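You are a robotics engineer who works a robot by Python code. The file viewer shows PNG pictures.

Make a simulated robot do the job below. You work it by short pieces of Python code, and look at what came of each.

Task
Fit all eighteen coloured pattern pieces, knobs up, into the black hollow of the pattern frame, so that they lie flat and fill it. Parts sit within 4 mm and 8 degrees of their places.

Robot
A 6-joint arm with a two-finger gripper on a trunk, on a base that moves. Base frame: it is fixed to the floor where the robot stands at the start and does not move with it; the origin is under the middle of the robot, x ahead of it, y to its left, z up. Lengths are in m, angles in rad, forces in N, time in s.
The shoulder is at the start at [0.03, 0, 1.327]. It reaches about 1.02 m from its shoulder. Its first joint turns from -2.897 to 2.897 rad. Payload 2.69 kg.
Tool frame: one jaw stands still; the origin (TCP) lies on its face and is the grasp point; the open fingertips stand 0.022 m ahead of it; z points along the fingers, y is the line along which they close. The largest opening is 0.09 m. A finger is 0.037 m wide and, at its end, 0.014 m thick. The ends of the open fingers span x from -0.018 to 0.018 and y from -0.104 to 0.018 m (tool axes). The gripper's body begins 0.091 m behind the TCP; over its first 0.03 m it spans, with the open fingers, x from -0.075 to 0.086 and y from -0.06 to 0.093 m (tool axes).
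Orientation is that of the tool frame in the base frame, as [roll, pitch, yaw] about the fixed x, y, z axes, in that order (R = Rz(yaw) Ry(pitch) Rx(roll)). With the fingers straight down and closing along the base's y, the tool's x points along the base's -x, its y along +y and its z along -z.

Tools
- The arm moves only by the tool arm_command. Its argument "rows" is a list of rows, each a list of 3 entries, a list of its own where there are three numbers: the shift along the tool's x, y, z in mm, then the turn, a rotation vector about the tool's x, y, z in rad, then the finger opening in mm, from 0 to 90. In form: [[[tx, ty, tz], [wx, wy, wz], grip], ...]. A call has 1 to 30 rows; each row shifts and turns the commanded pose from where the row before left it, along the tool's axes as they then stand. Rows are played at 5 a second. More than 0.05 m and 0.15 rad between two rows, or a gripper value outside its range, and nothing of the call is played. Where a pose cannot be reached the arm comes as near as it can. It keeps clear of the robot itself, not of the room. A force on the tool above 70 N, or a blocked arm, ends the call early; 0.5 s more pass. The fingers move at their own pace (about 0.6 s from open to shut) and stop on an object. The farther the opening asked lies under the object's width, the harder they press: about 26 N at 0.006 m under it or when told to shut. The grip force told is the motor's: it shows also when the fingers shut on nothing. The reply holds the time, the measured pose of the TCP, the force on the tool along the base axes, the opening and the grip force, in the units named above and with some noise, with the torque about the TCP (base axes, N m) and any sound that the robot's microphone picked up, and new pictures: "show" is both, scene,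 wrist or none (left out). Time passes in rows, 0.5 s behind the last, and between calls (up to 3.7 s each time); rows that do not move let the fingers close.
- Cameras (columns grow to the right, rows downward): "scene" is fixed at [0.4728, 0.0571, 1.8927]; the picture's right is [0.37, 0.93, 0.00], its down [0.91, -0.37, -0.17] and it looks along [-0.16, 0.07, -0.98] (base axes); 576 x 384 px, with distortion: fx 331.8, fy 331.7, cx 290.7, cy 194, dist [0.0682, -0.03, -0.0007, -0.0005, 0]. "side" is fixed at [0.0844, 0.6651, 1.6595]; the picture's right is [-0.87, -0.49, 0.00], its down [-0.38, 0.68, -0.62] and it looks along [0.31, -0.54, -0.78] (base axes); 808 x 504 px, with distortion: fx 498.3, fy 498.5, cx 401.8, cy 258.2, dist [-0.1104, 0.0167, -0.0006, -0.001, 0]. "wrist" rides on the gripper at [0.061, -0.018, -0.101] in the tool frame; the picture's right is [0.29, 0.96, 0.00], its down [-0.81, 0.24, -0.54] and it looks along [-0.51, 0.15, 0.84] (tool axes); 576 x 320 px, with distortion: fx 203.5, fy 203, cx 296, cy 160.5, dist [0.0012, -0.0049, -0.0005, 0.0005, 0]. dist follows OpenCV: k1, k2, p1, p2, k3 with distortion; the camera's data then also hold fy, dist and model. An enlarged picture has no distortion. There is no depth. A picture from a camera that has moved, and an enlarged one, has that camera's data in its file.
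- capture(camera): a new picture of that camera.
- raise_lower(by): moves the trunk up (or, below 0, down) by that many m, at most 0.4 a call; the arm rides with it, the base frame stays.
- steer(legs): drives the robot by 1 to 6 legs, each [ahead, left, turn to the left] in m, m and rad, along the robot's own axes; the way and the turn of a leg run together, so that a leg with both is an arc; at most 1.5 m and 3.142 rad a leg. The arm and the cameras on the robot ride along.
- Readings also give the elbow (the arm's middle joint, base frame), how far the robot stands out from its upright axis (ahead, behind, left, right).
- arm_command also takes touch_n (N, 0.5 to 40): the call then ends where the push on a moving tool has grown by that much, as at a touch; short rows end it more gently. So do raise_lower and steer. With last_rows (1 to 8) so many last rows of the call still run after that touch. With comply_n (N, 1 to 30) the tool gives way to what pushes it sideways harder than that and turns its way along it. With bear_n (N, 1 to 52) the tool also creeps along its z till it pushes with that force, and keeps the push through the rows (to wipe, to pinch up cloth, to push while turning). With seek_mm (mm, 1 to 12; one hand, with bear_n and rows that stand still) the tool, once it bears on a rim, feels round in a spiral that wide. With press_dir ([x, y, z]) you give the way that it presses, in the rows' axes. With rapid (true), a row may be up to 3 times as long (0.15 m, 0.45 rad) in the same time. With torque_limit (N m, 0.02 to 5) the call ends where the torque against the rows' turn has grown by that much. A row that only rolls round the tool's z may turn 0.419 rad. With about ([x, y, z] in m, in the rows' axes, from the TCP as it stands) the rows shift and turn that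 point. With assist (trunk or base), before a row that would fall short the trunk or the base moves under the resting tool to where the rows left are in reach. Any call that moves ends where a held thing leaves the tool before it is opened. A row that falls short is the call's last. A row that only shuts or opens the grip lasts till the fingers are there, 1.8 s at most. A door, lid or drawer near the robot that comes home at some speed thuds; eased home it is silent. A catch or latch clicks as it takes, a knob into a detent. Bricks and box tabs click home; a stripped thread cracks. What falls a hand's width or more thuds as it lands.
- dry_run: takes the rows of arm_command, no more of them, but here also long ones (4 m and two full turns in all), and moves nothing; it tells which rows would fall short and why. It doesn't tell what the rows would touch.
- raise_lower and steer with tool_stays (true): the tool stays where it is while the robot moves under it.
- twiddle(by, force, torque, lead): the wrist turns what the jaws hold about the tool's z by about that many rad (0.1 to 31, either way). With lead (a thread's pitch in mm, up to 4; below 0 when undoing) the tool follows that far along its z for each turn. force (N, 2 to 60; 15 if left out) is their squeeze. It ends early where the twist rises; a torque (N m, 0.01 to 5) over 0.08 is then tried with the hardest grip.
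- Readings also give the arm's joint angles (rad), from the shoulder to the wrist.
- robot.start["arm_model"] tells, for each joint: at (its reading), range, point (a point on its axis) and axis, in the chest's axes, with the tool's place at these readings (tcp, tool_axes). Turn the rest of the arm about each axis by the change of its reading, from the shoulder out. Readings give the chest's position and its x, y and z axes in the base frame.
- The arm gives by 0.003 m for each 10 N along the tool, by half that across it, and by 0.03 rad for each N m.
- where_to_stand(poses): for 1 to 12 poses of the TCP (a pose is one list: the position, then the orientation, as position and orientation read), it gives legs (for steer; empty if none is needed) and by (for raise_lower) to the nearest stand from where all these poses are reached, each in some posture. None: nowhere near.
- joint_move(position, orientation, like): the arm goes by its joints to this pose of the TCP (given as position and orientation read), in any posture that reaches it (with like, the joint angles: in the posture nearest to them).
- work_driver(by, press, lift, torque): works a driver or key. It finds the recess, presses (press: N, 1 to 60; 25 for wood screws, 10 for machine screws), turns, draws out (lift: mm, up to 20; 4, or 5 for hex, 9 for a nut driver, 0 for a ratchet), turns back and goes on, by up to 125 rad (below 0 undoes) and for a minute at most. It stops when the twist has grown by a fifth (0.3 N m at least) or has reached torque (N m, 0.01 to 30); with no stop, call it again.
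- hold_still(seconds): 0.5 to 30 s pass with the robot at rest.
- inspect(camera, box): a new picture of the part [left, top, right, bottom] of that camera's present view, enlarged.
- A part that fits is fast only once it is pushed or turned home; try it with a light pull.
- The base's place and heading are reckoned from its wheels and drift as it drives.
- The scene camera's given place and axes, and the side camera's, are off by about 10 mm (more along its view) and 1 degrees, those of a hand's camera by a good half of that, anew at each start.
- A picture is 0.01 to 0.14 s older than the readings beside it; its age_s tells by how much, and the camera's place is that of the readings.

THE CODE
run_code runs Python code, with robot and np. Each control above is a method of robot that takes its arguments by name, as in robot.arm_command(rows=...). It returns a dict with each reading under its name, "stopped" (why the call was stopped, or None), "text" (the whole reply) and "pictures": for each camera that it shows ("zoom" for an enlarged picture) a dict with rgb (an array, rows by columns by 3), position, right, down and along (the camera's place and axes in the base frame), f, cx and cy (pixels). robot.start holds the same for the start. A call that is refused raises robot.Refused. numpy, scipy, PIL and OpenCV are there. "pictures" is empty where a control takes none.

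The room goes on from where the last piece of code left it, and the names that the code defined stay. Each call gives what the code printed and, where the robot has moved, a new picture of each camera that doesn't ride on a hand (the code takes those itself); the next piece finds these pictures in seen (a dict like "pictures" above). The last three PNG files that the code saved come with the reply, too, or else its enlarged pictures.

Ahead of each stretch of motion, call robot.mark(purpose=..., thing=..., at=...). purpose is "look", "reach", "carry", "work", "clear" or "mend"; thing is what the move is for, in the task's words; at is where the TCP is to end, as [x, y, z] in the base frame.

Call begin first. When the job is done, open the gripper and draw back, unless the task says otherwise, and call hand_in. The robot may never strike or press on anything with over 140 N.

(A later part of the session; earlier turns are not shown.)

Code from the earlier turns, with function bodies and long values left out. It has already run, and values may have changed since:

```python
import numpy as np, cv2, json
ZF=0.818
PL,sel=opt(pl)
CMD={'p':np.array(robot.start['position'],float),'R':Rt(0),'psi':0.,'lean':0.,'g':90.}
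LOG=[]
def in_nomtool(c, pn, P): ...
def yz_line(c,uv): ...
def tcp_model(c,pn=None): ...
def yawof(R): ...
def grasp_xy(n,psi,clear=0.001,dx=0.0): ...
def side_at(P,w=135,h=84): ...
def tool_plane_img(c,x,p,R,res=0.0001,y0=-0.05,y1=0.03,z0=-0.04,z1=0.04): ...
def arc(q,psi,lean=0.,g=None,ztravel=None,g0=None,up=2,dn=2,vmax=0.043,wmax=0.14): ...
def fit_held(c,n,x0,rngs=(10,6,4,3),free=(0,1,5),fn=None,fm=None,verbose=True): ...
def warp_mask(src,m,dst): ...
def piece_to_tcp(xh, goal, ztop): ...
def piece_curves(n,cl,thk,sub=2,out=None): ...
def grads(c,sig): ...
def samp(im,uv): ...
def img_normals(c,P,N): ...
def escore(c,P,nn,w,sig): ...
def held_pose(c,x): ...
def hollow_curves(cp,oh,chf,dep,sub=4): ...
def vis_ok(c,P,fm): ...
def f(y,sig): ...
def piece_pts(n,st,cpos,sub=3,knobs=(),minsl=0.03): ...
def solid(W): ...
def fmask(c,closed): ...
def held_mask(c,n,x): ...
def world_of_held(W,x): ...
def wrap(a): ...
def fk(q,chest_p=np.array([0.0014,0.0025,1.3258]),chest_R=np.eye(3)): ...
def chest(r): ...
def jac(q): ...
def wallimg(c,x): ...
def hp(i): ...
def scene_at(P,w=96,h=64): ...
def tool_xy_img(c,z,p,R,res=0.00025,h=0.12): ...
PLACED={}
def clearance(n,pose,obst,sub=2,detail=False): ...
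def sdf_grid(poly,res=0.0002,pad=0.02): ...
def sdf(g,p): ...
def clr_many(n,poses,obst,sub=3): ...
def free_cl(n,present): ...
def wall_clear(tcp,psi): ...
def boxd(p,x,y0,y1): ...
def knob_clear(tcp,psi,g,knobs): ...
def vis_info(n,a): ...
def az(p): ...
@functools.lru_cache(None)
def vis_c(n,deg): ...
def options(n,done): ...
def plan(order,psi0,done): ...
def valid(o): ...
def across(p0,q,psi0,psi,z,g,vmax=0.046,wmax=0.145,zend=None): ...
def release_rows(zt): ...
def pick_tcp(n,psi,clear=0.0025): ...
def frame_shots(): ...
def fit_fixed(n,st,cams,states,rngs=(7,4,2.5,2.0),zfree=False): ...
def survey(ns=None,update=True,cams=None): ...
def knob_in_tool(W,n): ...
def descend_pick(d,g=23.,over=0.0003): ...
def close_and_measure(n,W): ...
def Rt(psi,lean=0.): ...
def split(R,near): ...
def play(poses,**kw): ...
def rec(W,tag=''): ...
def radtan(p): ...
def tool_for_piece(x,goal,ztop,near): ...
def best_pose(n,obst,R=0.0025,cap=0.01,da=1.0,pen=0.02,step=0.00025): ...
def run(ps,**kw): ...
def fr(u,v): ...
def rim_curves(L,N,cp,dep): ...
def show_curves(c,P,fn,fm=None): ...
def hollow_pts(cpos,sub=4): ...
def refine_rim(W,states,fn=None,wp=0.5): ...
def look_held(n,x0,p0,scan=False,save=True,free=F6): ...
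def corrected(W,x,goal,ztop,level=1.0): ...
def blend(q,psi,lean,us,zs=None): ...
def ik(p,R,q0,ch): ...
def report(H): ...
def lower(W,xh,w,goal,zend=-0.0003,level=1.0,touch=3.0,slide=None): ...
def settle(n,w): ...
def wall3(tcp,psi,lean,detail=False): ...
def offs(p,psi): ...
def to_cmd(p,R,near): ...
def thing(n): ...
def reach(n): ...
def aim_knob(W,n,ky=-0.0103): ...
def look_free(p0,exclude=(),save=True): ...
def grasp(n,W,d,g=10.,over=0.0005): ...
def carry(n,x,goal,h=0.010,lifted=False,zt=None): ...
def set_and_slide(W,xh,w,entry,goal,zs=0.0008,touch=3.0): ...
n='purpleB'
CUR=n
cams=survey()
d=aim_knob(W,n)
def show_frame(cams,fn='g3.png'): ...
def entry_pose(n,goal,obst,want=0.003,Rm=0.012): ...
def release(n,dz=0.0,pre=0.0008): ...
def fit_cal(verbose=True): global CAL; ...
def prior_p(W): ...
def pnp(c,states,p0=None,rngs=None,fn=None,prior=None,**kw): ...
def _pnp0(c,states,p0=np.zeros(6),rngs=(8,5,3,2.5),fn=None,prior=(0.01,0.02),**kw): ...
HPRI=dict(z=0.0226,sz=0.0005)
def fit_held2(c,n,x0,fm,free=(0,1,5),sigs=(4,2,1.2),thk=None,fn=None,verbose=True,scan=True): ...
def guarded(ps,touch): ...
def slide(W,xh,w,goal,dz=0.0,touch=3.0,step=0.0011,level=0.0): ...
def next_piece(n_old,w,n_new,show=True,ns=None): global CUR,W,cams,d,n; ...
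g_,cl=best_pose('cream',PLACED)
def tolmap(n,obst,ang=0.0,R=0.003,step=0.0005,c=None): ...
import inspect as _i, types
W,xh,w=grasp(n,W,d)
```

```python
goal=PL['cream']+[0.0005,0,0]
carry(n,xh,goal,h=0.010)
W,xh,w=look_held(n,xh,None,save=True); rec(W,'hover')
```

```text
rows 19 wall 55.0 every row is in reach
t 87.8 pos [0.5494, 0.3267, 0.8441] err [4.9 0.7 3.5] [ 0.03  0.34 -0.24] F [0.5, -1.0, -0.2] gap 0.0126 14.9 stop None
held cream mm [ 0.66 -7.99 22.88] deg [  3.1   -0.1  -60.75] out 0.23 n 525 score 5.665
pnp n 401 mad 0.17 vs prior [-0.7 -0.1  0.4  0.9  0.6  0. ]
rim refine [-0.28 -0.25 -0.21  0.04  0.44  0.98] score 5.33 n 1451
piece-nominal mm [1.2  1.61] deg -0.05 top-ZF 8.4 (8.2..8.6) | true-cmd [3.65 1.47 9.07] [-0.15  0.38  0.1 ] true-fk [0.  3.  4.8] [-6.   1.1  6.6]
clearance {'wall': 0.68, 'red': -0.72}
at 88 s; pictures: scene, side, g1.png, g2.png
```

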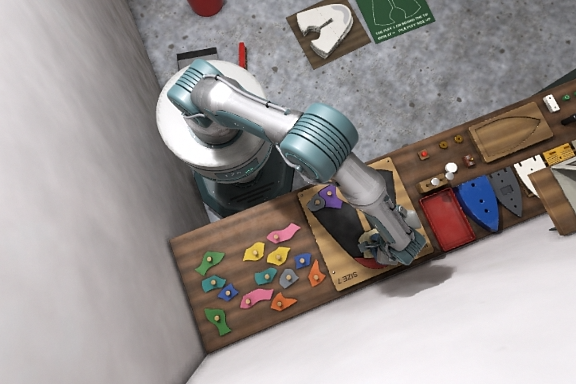

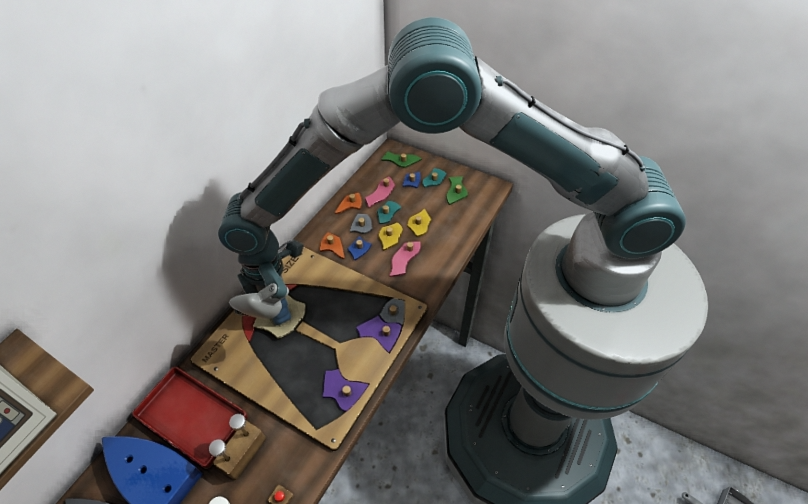

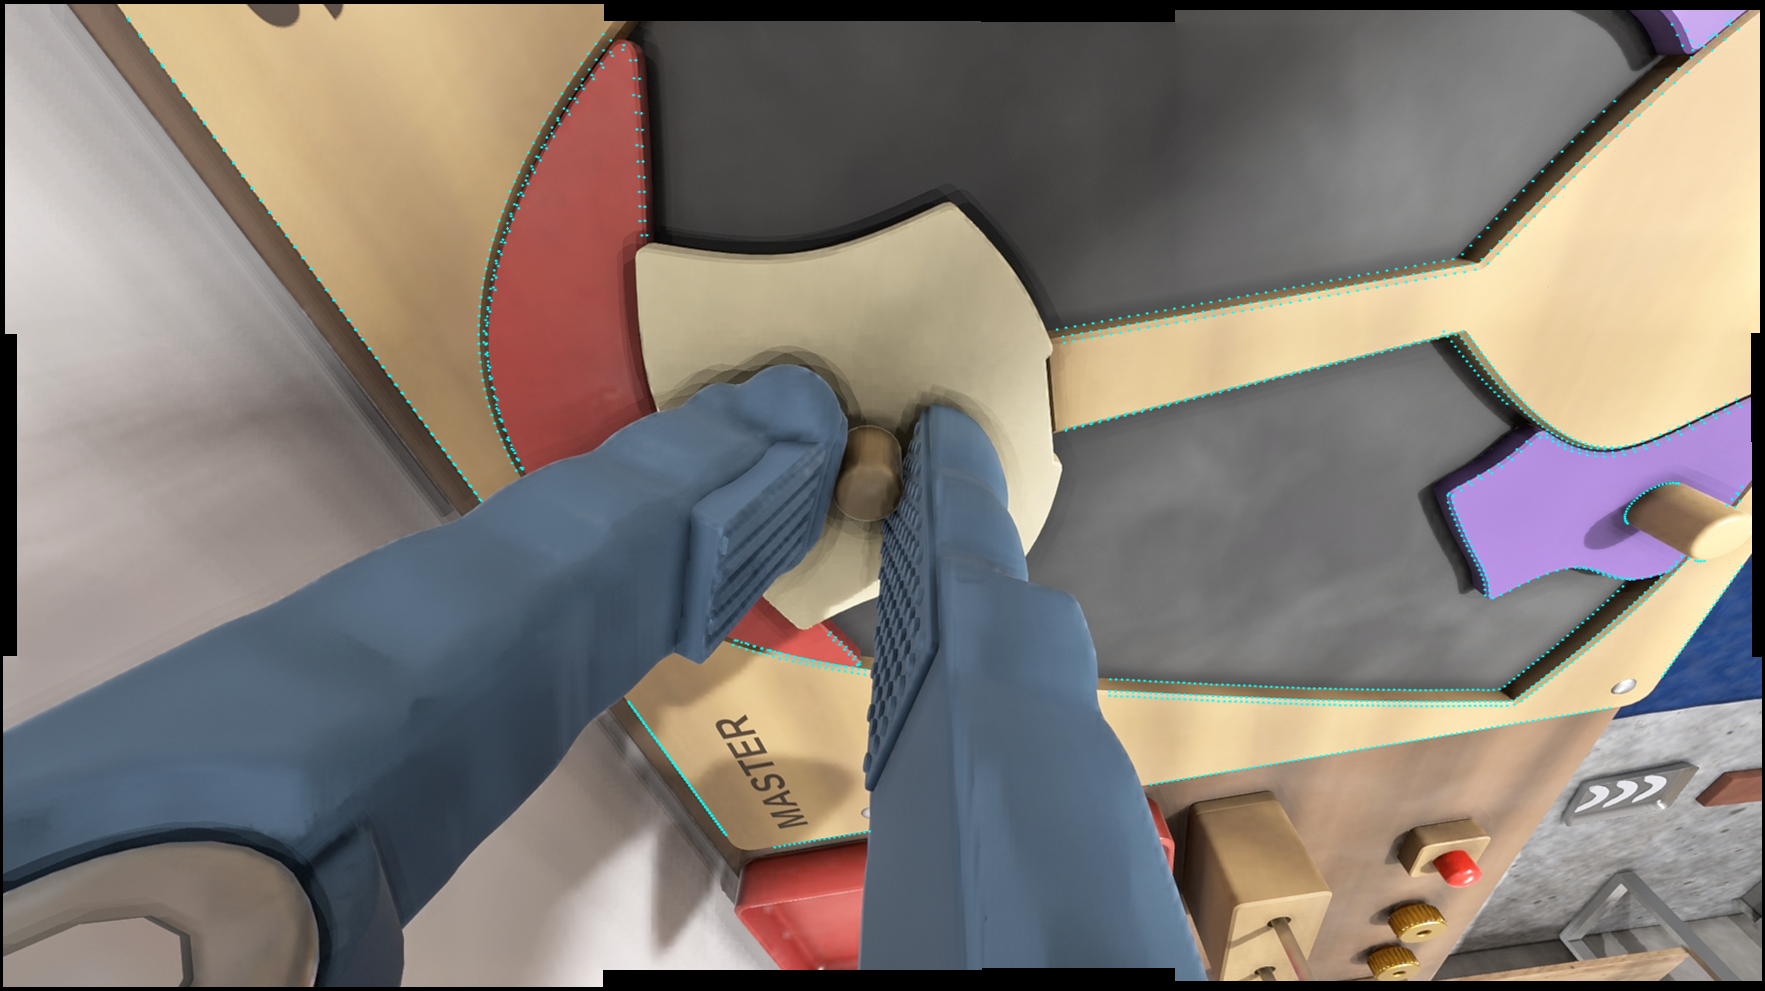

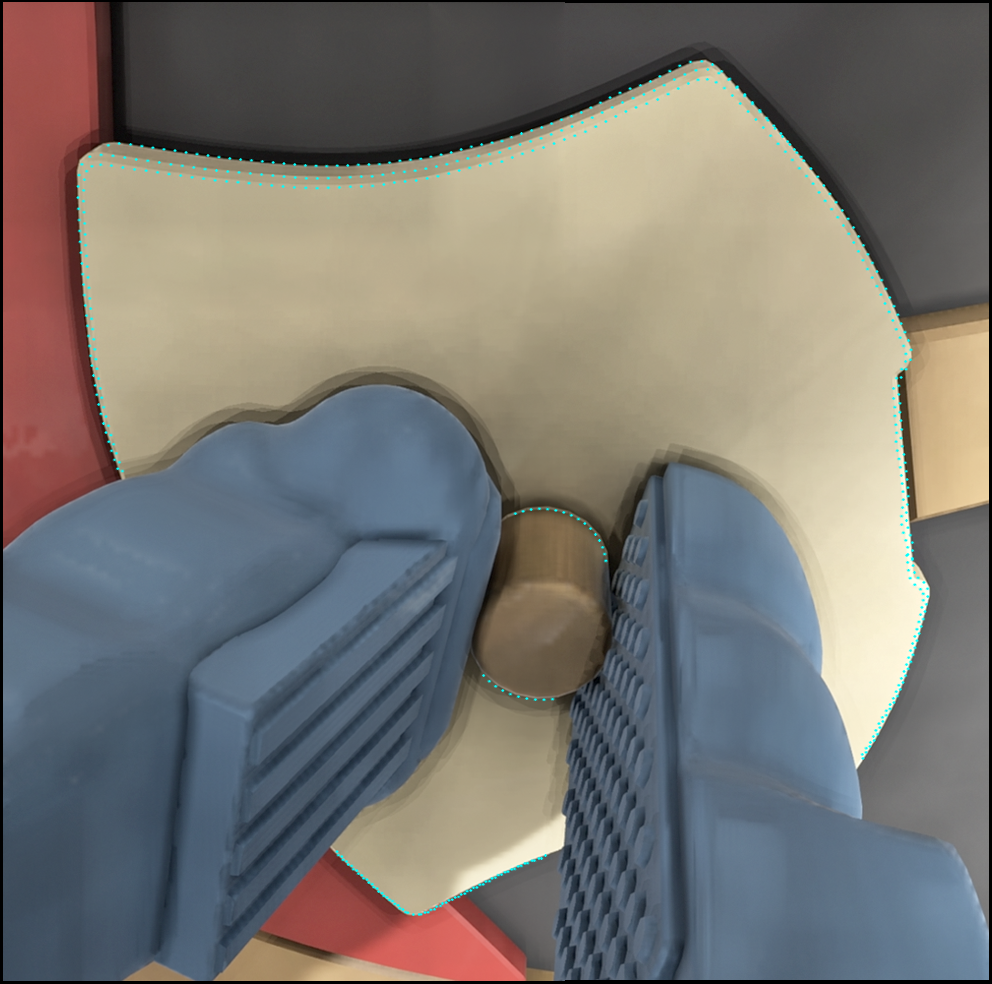

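```python
q,psi,lean=corrected(W,xh,goal+[0.0001,0.0003,0],ZF+0.0075)
play(blend(q,psi,lean,[0.6,1.0],[0.4,1.0]))
W,xh,w=look_held(n,xh,W['pnp'],save=False); rec(W,'hover2')
```

```text
t 88.4 pos [0.5471, 0.3255, 0.8421] err [3.2 1.  2.4] [-0.07 -0.03 -0.23] F [-0.5, -1.0, -0.1] gap 0.0126 14.8 stop None
held cream mm [ 0.84 -7.97 22.81] deg [  3.29  -0.27 -60.7 ] out 0.14 n 527 score 5.716
pnp n 400 mad 0.13 vs prior [-1.4  0.3 -0.1  0.1  0.   0. ]
rim refine [-0.03 -0.27 -0.38  0.22 -0.45  1.23] score 5.26 n 1443
piece-nominal mm [0.51 0.8 ] deg -0.02 top-ZF 7.95 (7.4..8.5) | true-cmd [3.45 2.12 9.39] [-0.15 -0.13  0.03] true-fk [0.7 2.8 5.6] [-5.7 -0.   5.5]
clearance {'wall': 0.49, 'red': 0.24}
at 88 s; pictures: scene, side, 1073_zoom.png, 1074_zoom.png, 1075_zoom.png
```

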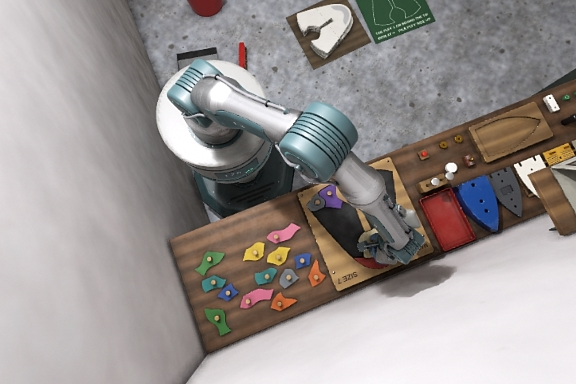

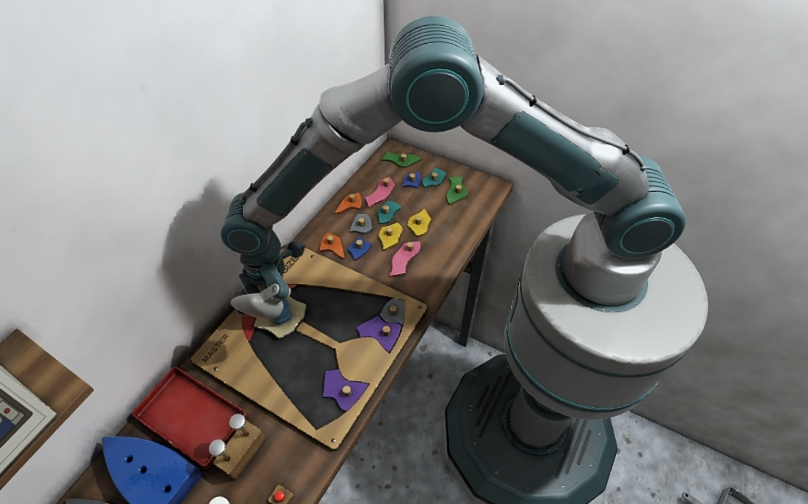

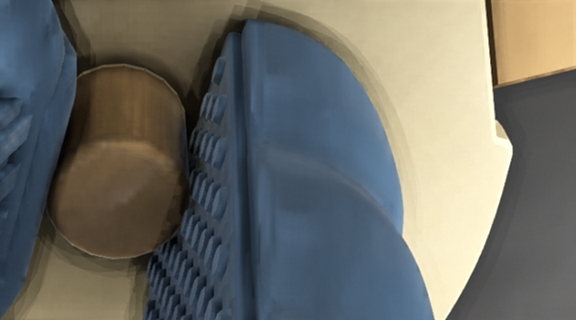

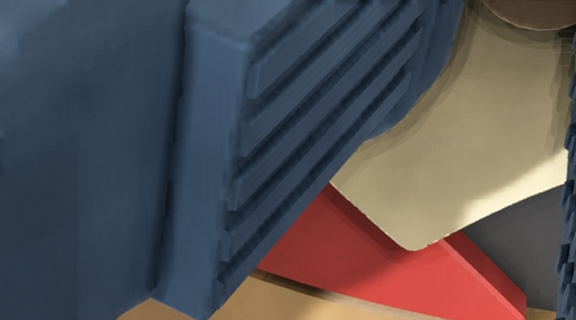

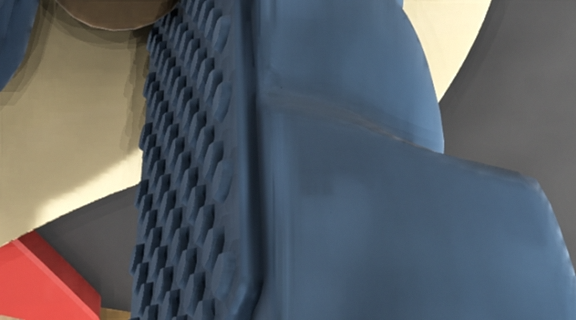

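```python
r=lower(W,xh,w,PL[n]+[0.0005,0.0002,0],zend=0.0,level=0.3,touch=3.5)
HPRI['seated']=True
W,xh,w=look_held(n,xh,W['pnp'],save=True); rec(W,'down')
```

```text
t 90.0 pos [0.5481, 0.3262, 0.8345] err [4.1 2.2 2.7] [ 0.18  0.27 -0.36] F [-0.7, 0.1, 2.5] gap 0.0126 14.5 stop None
held cream mm [ 0.95 -8.2  22.64] deg [  2.7   -0.   -60.81] out 0.15 n 454 score 5.92
pnp n 375 mad 0.14 vs prior [-0.2  0.4  0.   0.6  0.5 -0.7]
rim refine [-0.39 -0.21 -0.11 -0.07  0.83  0.7 ] score 5.25 n 1450
piece-nominal mm [ 0.25 -0.4 ] deg -0.12 top-ZF -0.4 (-0.8..-0.0) | true-cmd [3.17 1.7  8.86] [-0.06  0.16  0.01] true-fk [-0.3  3.4  5.4] [-5.6  0.7  7.5]
clearance {'wall': 0.2, 'red': 0.49}
at 90 s; pictures: scene, side, g1.png, g2.png
```

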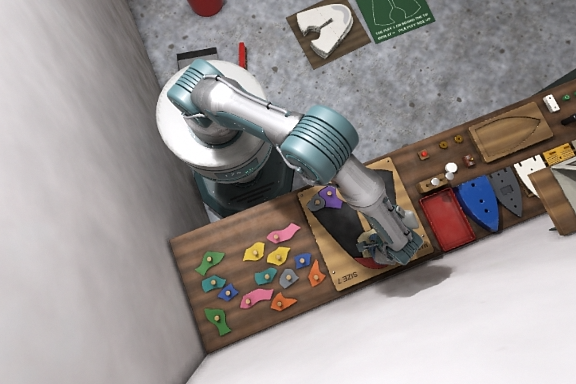

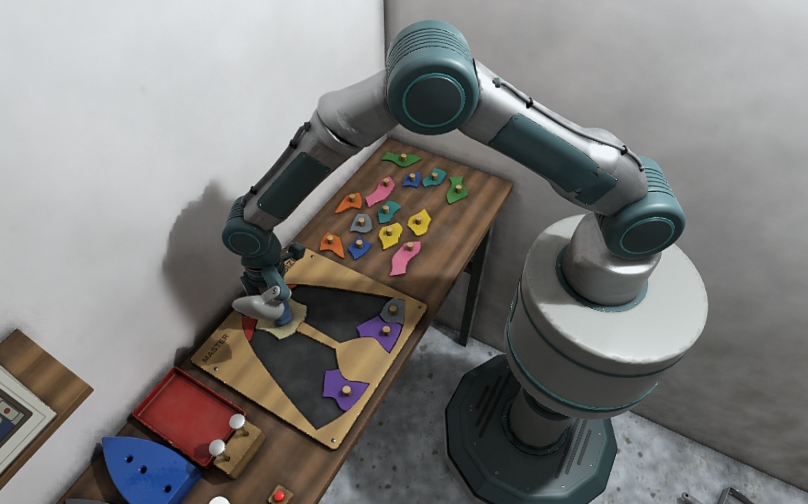

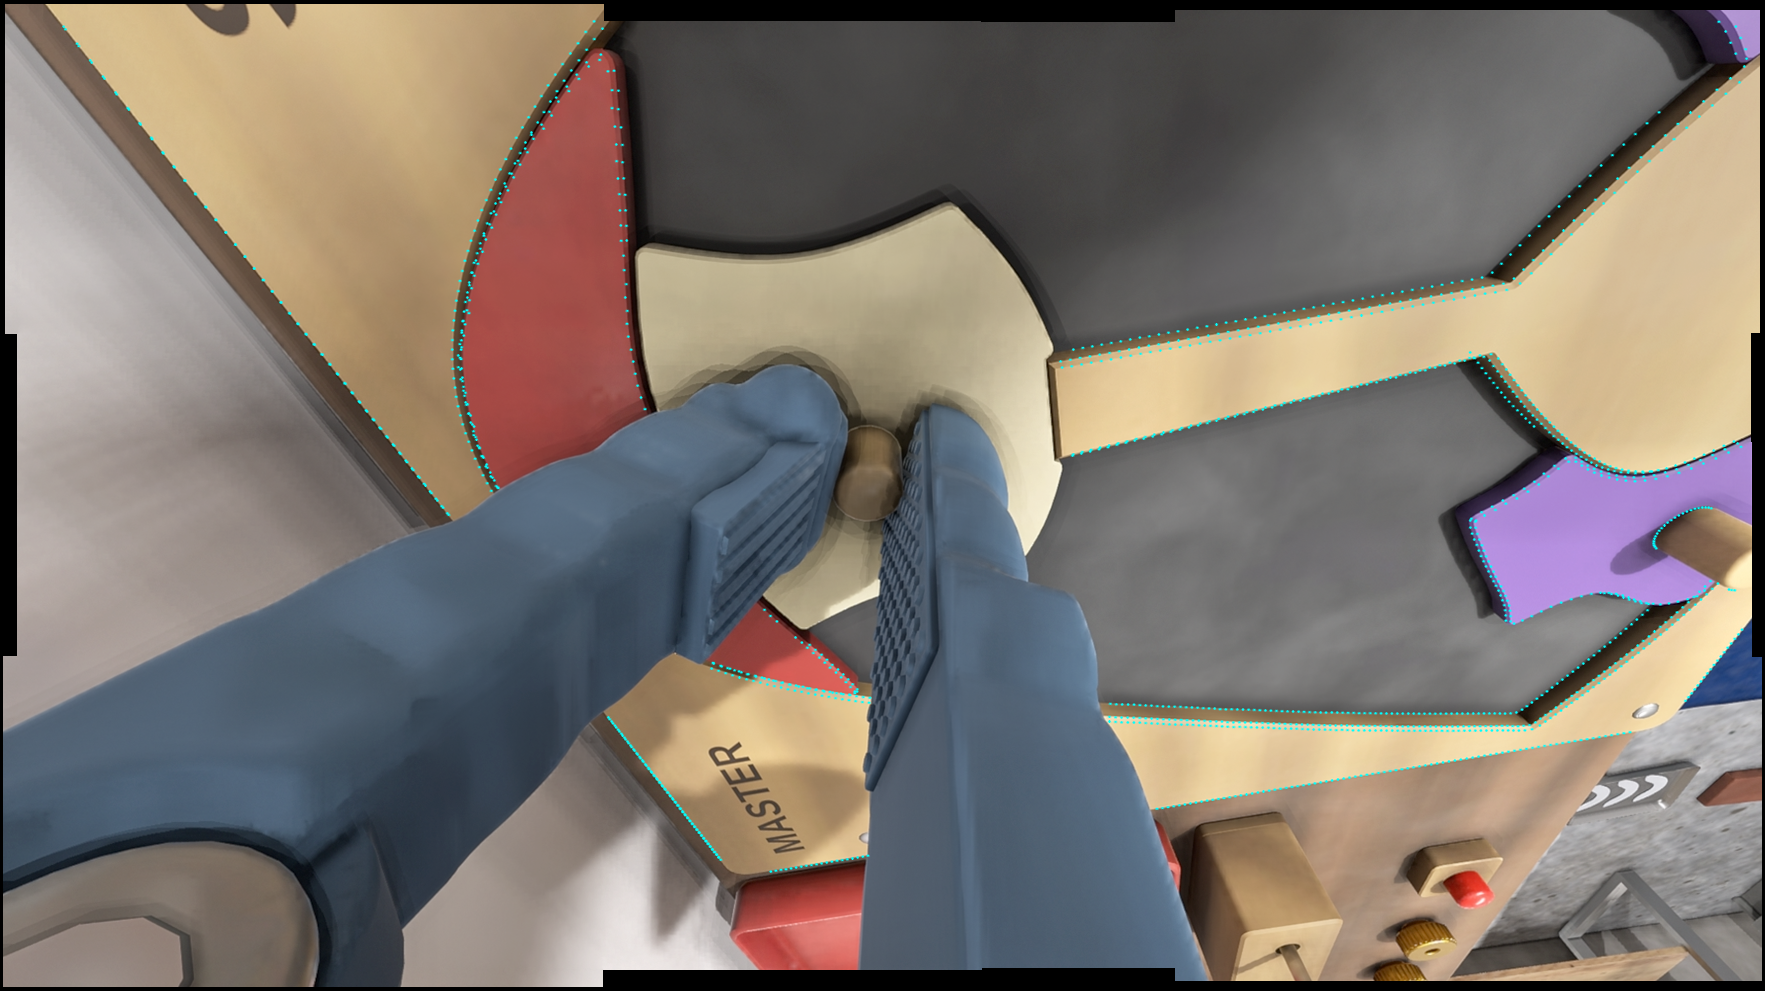

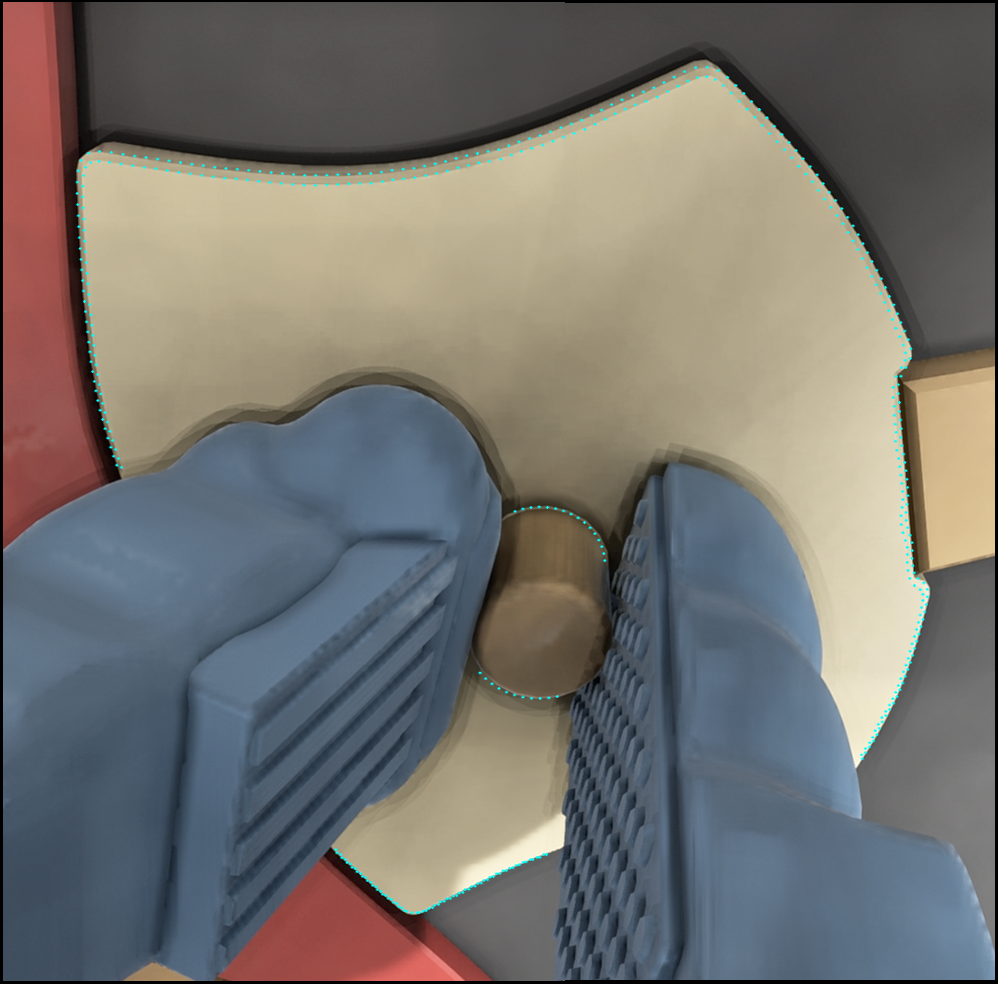

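```python
def next_piece(n_old,w,n_new,show=True,ns=None,pre=0.0008):
    global n,CUR,W,d,cams
    settle(n_old,w); release(n_old,w[3]-ZF-0.0003,pre); HPRI.update(z=0.0226,sz=0.0005,seated=False)
    n=CUR=n_new; reach(n); cams=survey(ns)
    W=look_free(None,save=False); rec(W,'hoverpick'); d=aim_knob(W,n)
    if show: show_frame(cams)
next_piece('cream',w,'orangeA',pre=0.0005)
tolmap('orangeA',PLACED)
```

```text
t 91.9 pos [0.547, 0.327, 0.8594] err [5.1 2.  1.6] [ 0.18  0.27 -0.36] F [0.4, -0.3, -0.4] gap 0.0179 0.0 stop None
rows 11 wall 35.0 every row is in reach
t 94.3 pos [0.5823, 0.119, 0.8466] err [4.1 1.8 1.3] [-0.05  0.24 -0.14] F [-0.6, 0.3, 0.2] gap 0.022 0.1 stop None
greyA    off [-0.65 -1.06] -0.2 moved [-0.02 -0.  ] -0.02 z -0.19 [0.71, 0.92]
purpleA  off [0.7  0.49] 0.45 moved [-0.03  0.01] -0.02 z -0.15 [0.87, 0.75]
red      off [ 0.74 -0.31] -0.26 moved [0.03 0.  ] -0.03 z 0.32 [0.47, 0.58]
purpleB  off [-0.7   0.35] 0.14 moved [-0.01 -0.  ] 0.0 z -0.31 [0.92, 0.92]
cream    off [ 0.17 -0.42] -0.11 moved [-0.08 -0.02] 0.01 z -0.47 [0.95, 0.95]
pnp n 795 mad 0.34 vs prior [-1.1  0.2  0.4 -0.9 -0.2  0.7]
true-cmd [4.41 1.63 8.57] [-0.26  0.41  0.29] true-fk [1.6  3.2  5.17] [-4.6  1.8  6. ]
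to go [ -1.71  -1.5  -19.4 ] tilt [-2.64  0.4 ]
   y: -3.0 -2.5 -2.0 -1.5 -1.0 -0.5  0.0  0.5  1.0  1.5  2.0  2.5  3.0
-3.0     .    . -0.3  0.2  0.3 -0.2    .    .    .    .    .    .    .
-2.5     .    .    . -0.0  0.4 -0.1    .    .    .    .    .    .    .
-2.0     .    .    . -0.2  0.3  0.0    .    .    .    .    .    .    .
-1.5     .    .    . -0.3  0.1  0.1 -0.4    .    .    .    .    .    .
-1.0     .    .    .    . -0.1  0.2 -0.3    .    .    .    .    .    .
-0.5     .    .    .    . -0.4  0.1 -0.2    .    .    .    .    .    .
 0.0     .    .    .    .    . -0.1 -0.1    .    .    .    .    .    .
 0.5     .    .    .    .    . -0.4 -0.1    .    .    .    .    .    .
 1.0     .    .    .    .    .    . -0.3    .    .    .    .    .    .
 1.5     .    .    .    .    .    .    .    .    .    .    .    .    .
 2.0     .    .    .    .    .    .    .    .    .    .    .    .    .
 2.5     .    .    .    .    .    .    .    .    .    .    .    .    .
 3.0     .    .    .    .    .    .    .    .    .    .    .    .    .
at 94 s; pictures: scene, side, g3.png
```

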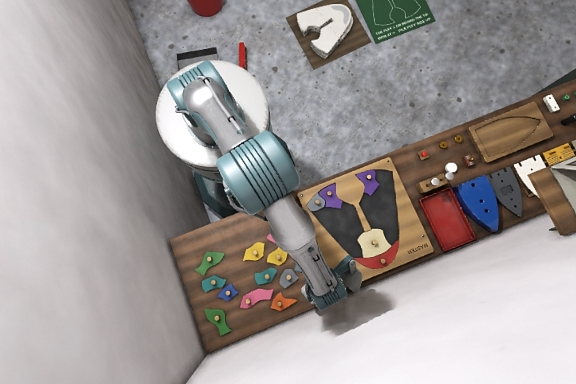

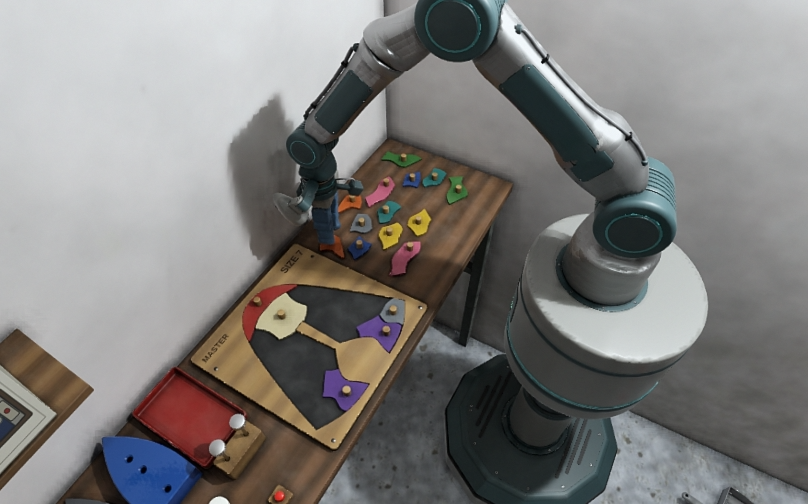

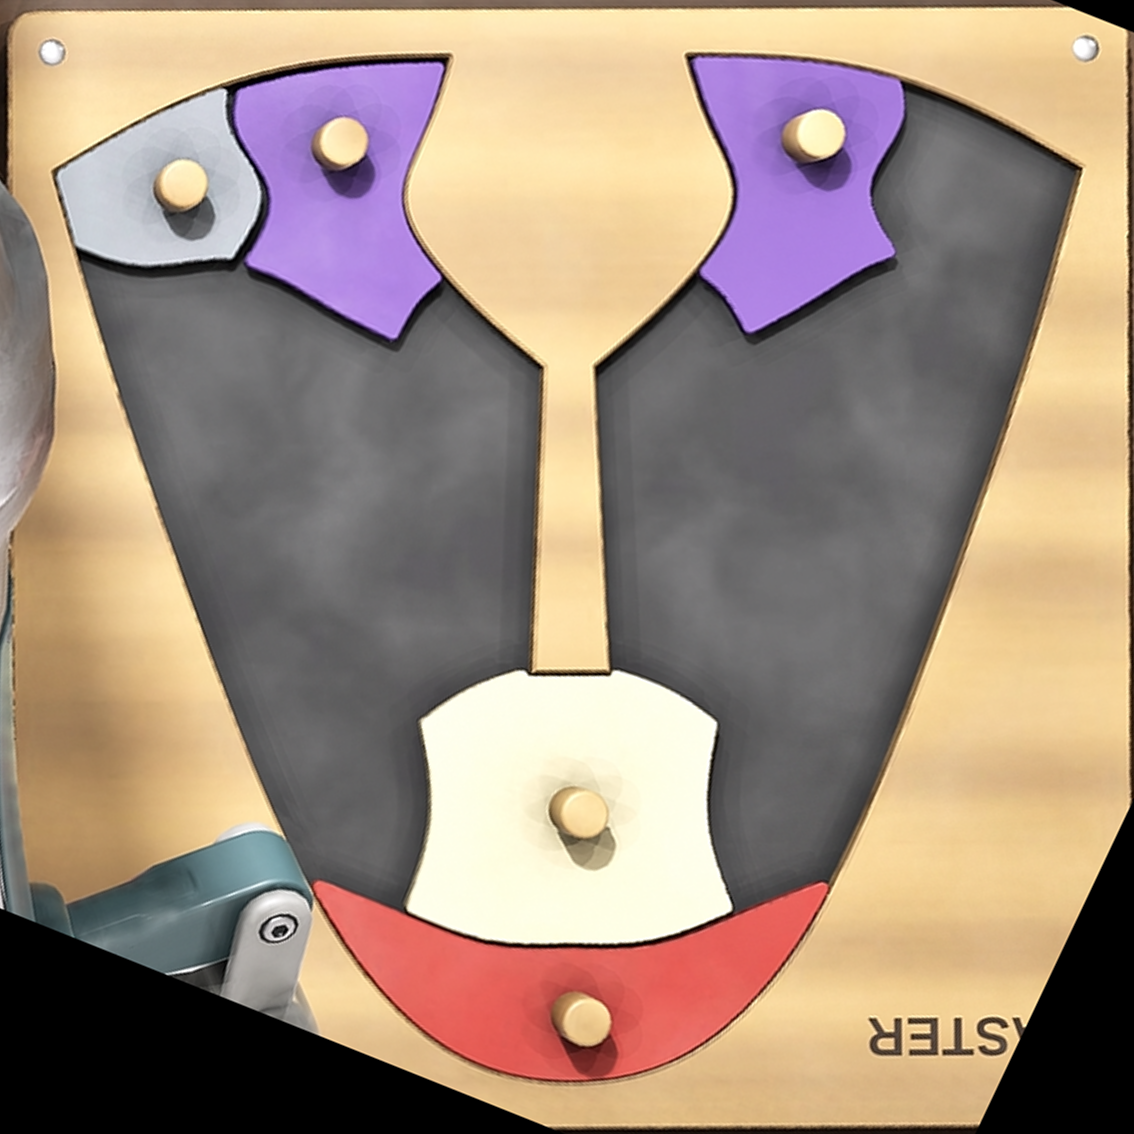

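```python
W,xh,w=grasp(n,W,d)
assert 0.012<LOG[-1]['finger_gap']<0.0145
goal=PL[n]+[0.0004,-0.0002,0]
entry=entry_pose(n,goal,PLACED,want=0.003)
entry2=entry_pose(n,goal,PLACED,want=0.003,Rm=0.02)
print(clearance(n,entry,PLACED,detail=True),clearance(n,entry2,PLACED,detail=True))
```

```text
t 95.7 pos [0.5792, 0.1164, 0.8267] err [2.7 0.7 1.3] [-0.05  0.24 -0.14] F [-0.1, -1.0, 3.3] gap 0.022 0.0 stop None
pnp n 749 mad 0.36 vs prior [-0.7 -0.2  0.3  0.5  1.  -0. ]
true-cmd [3.88 1.89 9.22] [-0.23  0.36  0.32] true-fk [0.93 3.28 4.94] [-4.9  3.3  7.4]
to go [ 0.5  -0.28 -0.15] tilt [-2.66  0.35]
t 96.6 pos [0.5794, 0.1159, 0.827] err [2.9 0.2 1.6] [ 0.07  0.23 -0.14] F [0.4, -1.8, 3.5] gap 0.013 11.3 stop None
held orangeA mm [ 0.1  -8.28 21.63] deg [  2.91  -0.41 -19.21] out 0.42 n 287 score 4.154
pnp n 712 mad 0.35 vs prior [-0.1 -0.8  0.9  1.3  0.8  0.4]
rim refine [ 0.09  0.17  0.06  0.76 -0.18  0.41] score 5.49 n 1632
piece-nominal mm [  28.91 -146.95] deg -67.3 top-ZF -5.17 (-5.4..-5.0) | true-cmd [3.99 1.5  9.46] [-0.18  0.32  0.29] true-fk [0.4 3.8 4.1] [-5.8  4.6  6.5]
on table: moved [-1.15  1.71] 0.96 z 1.33
entry [-12.  -4.] -1.5 clear 1.6 goal clear 0.01
entry [-19.5  -5.5] -1.5 clear 2.8 goal clear 0.01
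{'wall': 1.51, 'red': 9.81, 'cream': 1.75} {'wall': 2.86, 'cream': 2.77}
at 97 s; pictures: scene, side, 1170_zoom.png, 1171_zoom.png, 1172_zoom.png
```

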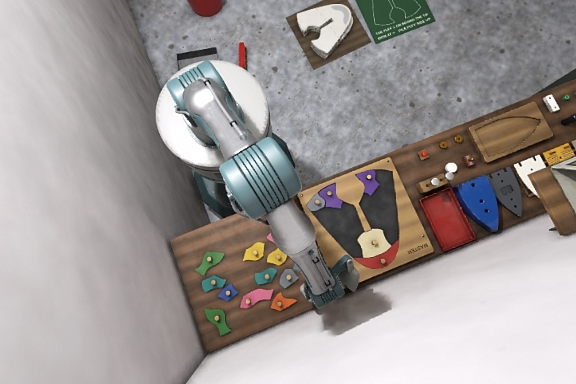

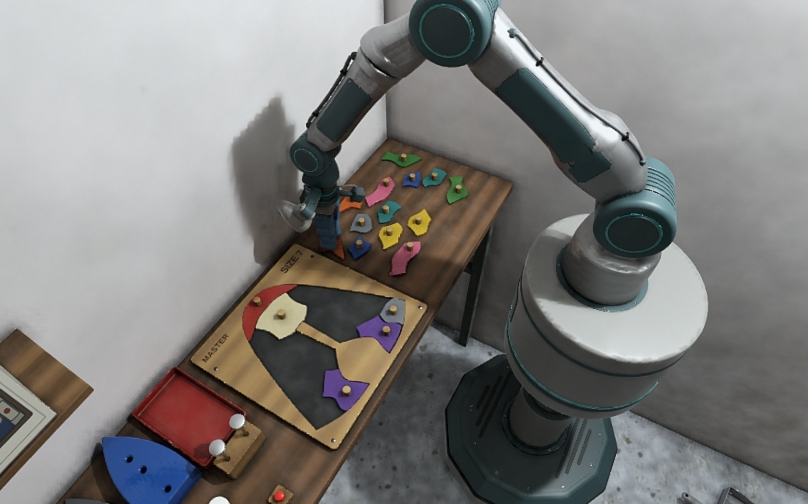

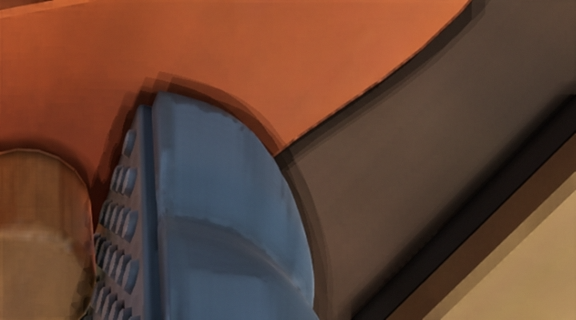

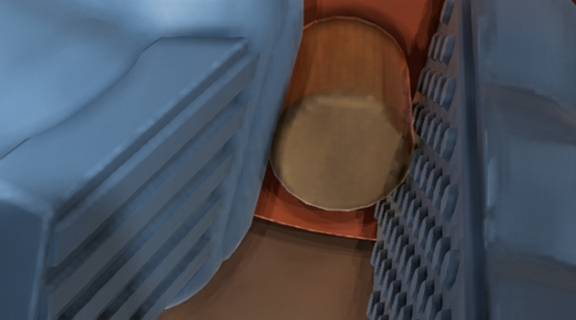

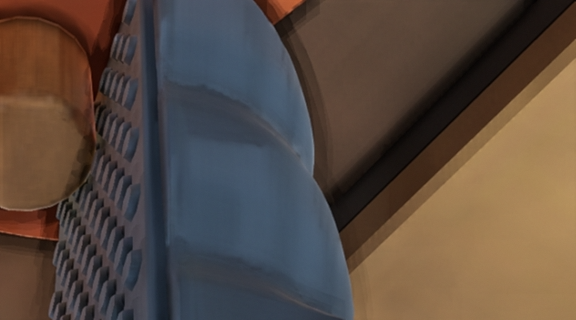

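```python
def set_and_slide(W,xh,w,entry,goal,zs=0.002,ze=0.0015,touch=4.5):
    q1,psi1,l1=corrected(W,xh,entry,ZF+zs); q2,psi2,l2=corrected(W,xh,goal,ZF+ze); p0=CMD['p'].copy(); g=CMD['g']
    D=p0[2]-q1[2]
    ps=blend(q1,psi1,l1,[0.8,1,1,1],[0.001/D,0.35,0.72,1.0])
    L=np.linalg.norm(q2-q1); rem=[]; s_=0.0
    for st in (0.0006,0.001,0.0016,0.0024,0.003,0.0035,0.004,0.004,0.004):
        if s_>=L-0.0007: break
        rem.append(s_); s_+=st
    for s_ in rem[::-1]:
        u=1-s_/L; ps.append([q1+(q2-q1)*u,psi1+(psi2-psi1)*u,l1+(l2-l1)*u,g])
    return guarded(ps,touch)
entry=goal+(entry2-goal)*0.8
print(clearance(n,entry,PLACED,detail=True))
xh[2]=0.0227
carry(n,xh,entry,h=0.011)
W,xh,w=look_held(n,xh,None,save=True); rec(W,'hover')
print('to entry',((entry-w[:3])[:2]*1000).round(2))
```

```text
{'wall': 2.36, 'cream': 1.81}
rows 16 wall 36.7 every row is in reach
t 100.1 pos [0.5339, 0.254, 0.8433] err [5.  0.7 1.9] [ 0.11  0.35 -0.18] F [0.5, -0.5, 0.5] gap 0.0126 11.2 stop None
held orangeA mm [-1.08 -7.72 23.27] deg [  3.56  -0.26 -19.53] out 0.21 n 289 score 4.828
pnp n 773 mad 0.34 vs prior [-0.1 -0.7  0.4  2.2  2.   0.5]
rim refine [-0.64 -0.62  0.1  -1.57  1.65  1.05] score 5.6 n 1990
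piece-nominal mm [-13.8   -2.74] deg -1.52 top-ZF 8.41 (8.2..8.5) | true-cmd [4.76 0.69 8.7 ] [0.04 0.16 0.11] true-fk [-1.1  1.6  4.1] [-5.9  1.8  7.5]
clearance {'wall': 3.76, 'cream': 0.03}
to entry [-1.4  -1.86]
at 100 s; pictures: scene, side, g1.png, g2.png
```

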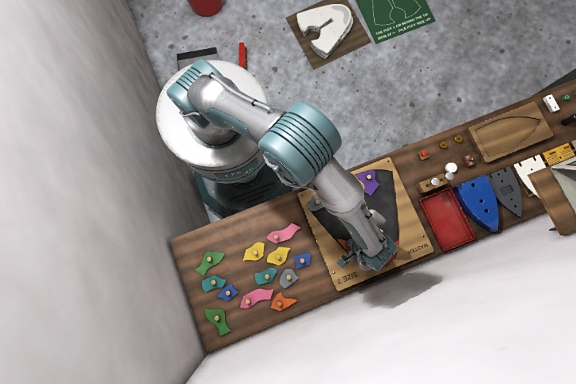

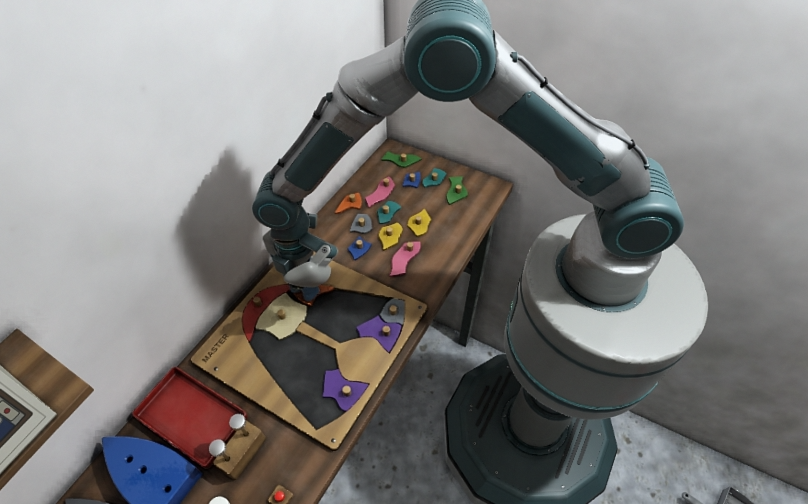

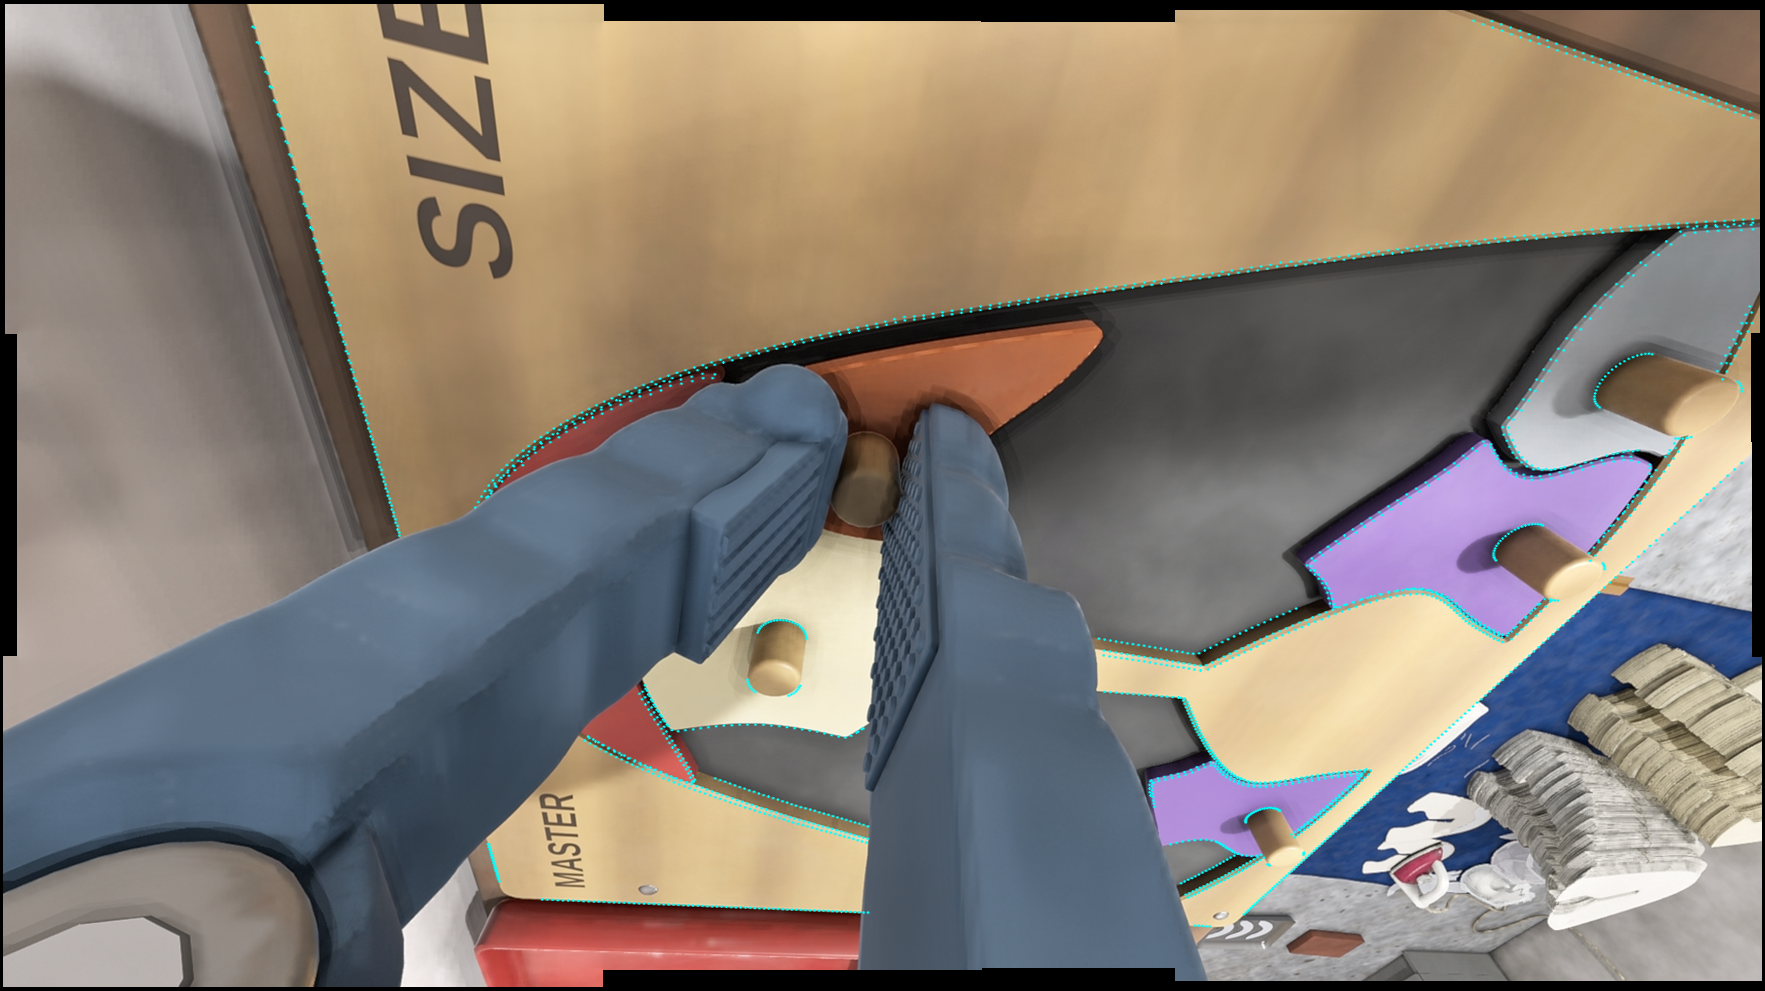

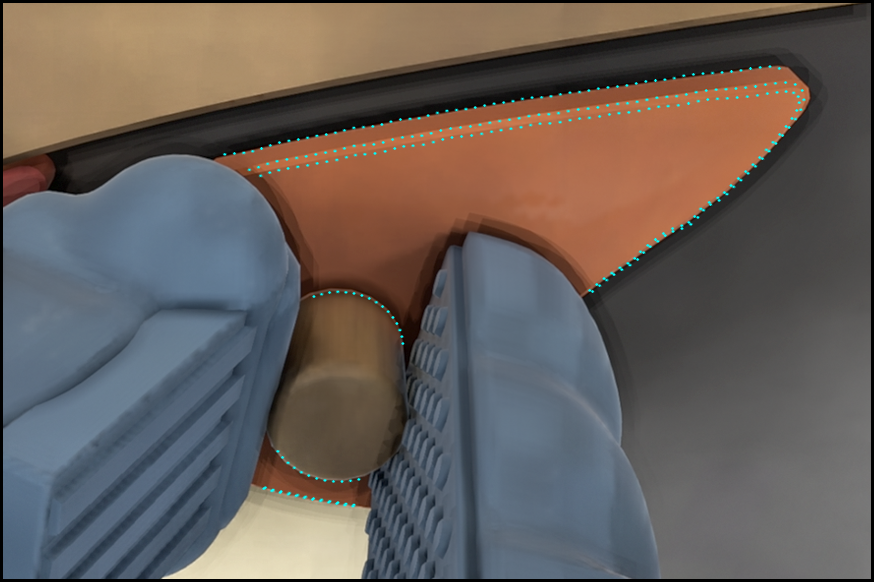

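```python
r=set_and_slide(W,xh,w,entry,PL[n]+[-0.0005,-0.0005,0])
HPRI['seated']=True
W,xh,w=look_held(n,xh,W['pnp'],save=True); rec(W,'slid')
```

```text
t 102.7 pos [0.5463, 0.2566, 0.8353] err [4.  1.3 0.8] [-0.1   0.2  -0.27] F [0.4, -0.1, -0.7] gap 0.0126 11.4 stop None
held orangeA mm [-0.4  -7.86 22.21] deg [  3.67  -0.6  -19.77] out 0.15 n 228 score 4.988
pnp n 702 mad 0.33 vs prior [-1.7  0.3 -0.3 -0.2  0.6 -1.9]
rim refine [-0.04 -0.    0.06 -0.11  0.4  -0.42] score 5.75 n 1810
piece-nominal mm [-1.5  -1.03] deg -0.27 top-ZF 1.43 (1.2..1.5) | true-cmd [3.56 0.93 7.57] [-0.17  0.12  0.08] true-fk [-0.   2.9  5.7] [-3.8 -2.3  9.2]
clearance {'wall': 0.06, 'red': 1.87, 'cream': 0.55}
at 103 s; pictures: scene, side, g1.png, g2.png
```

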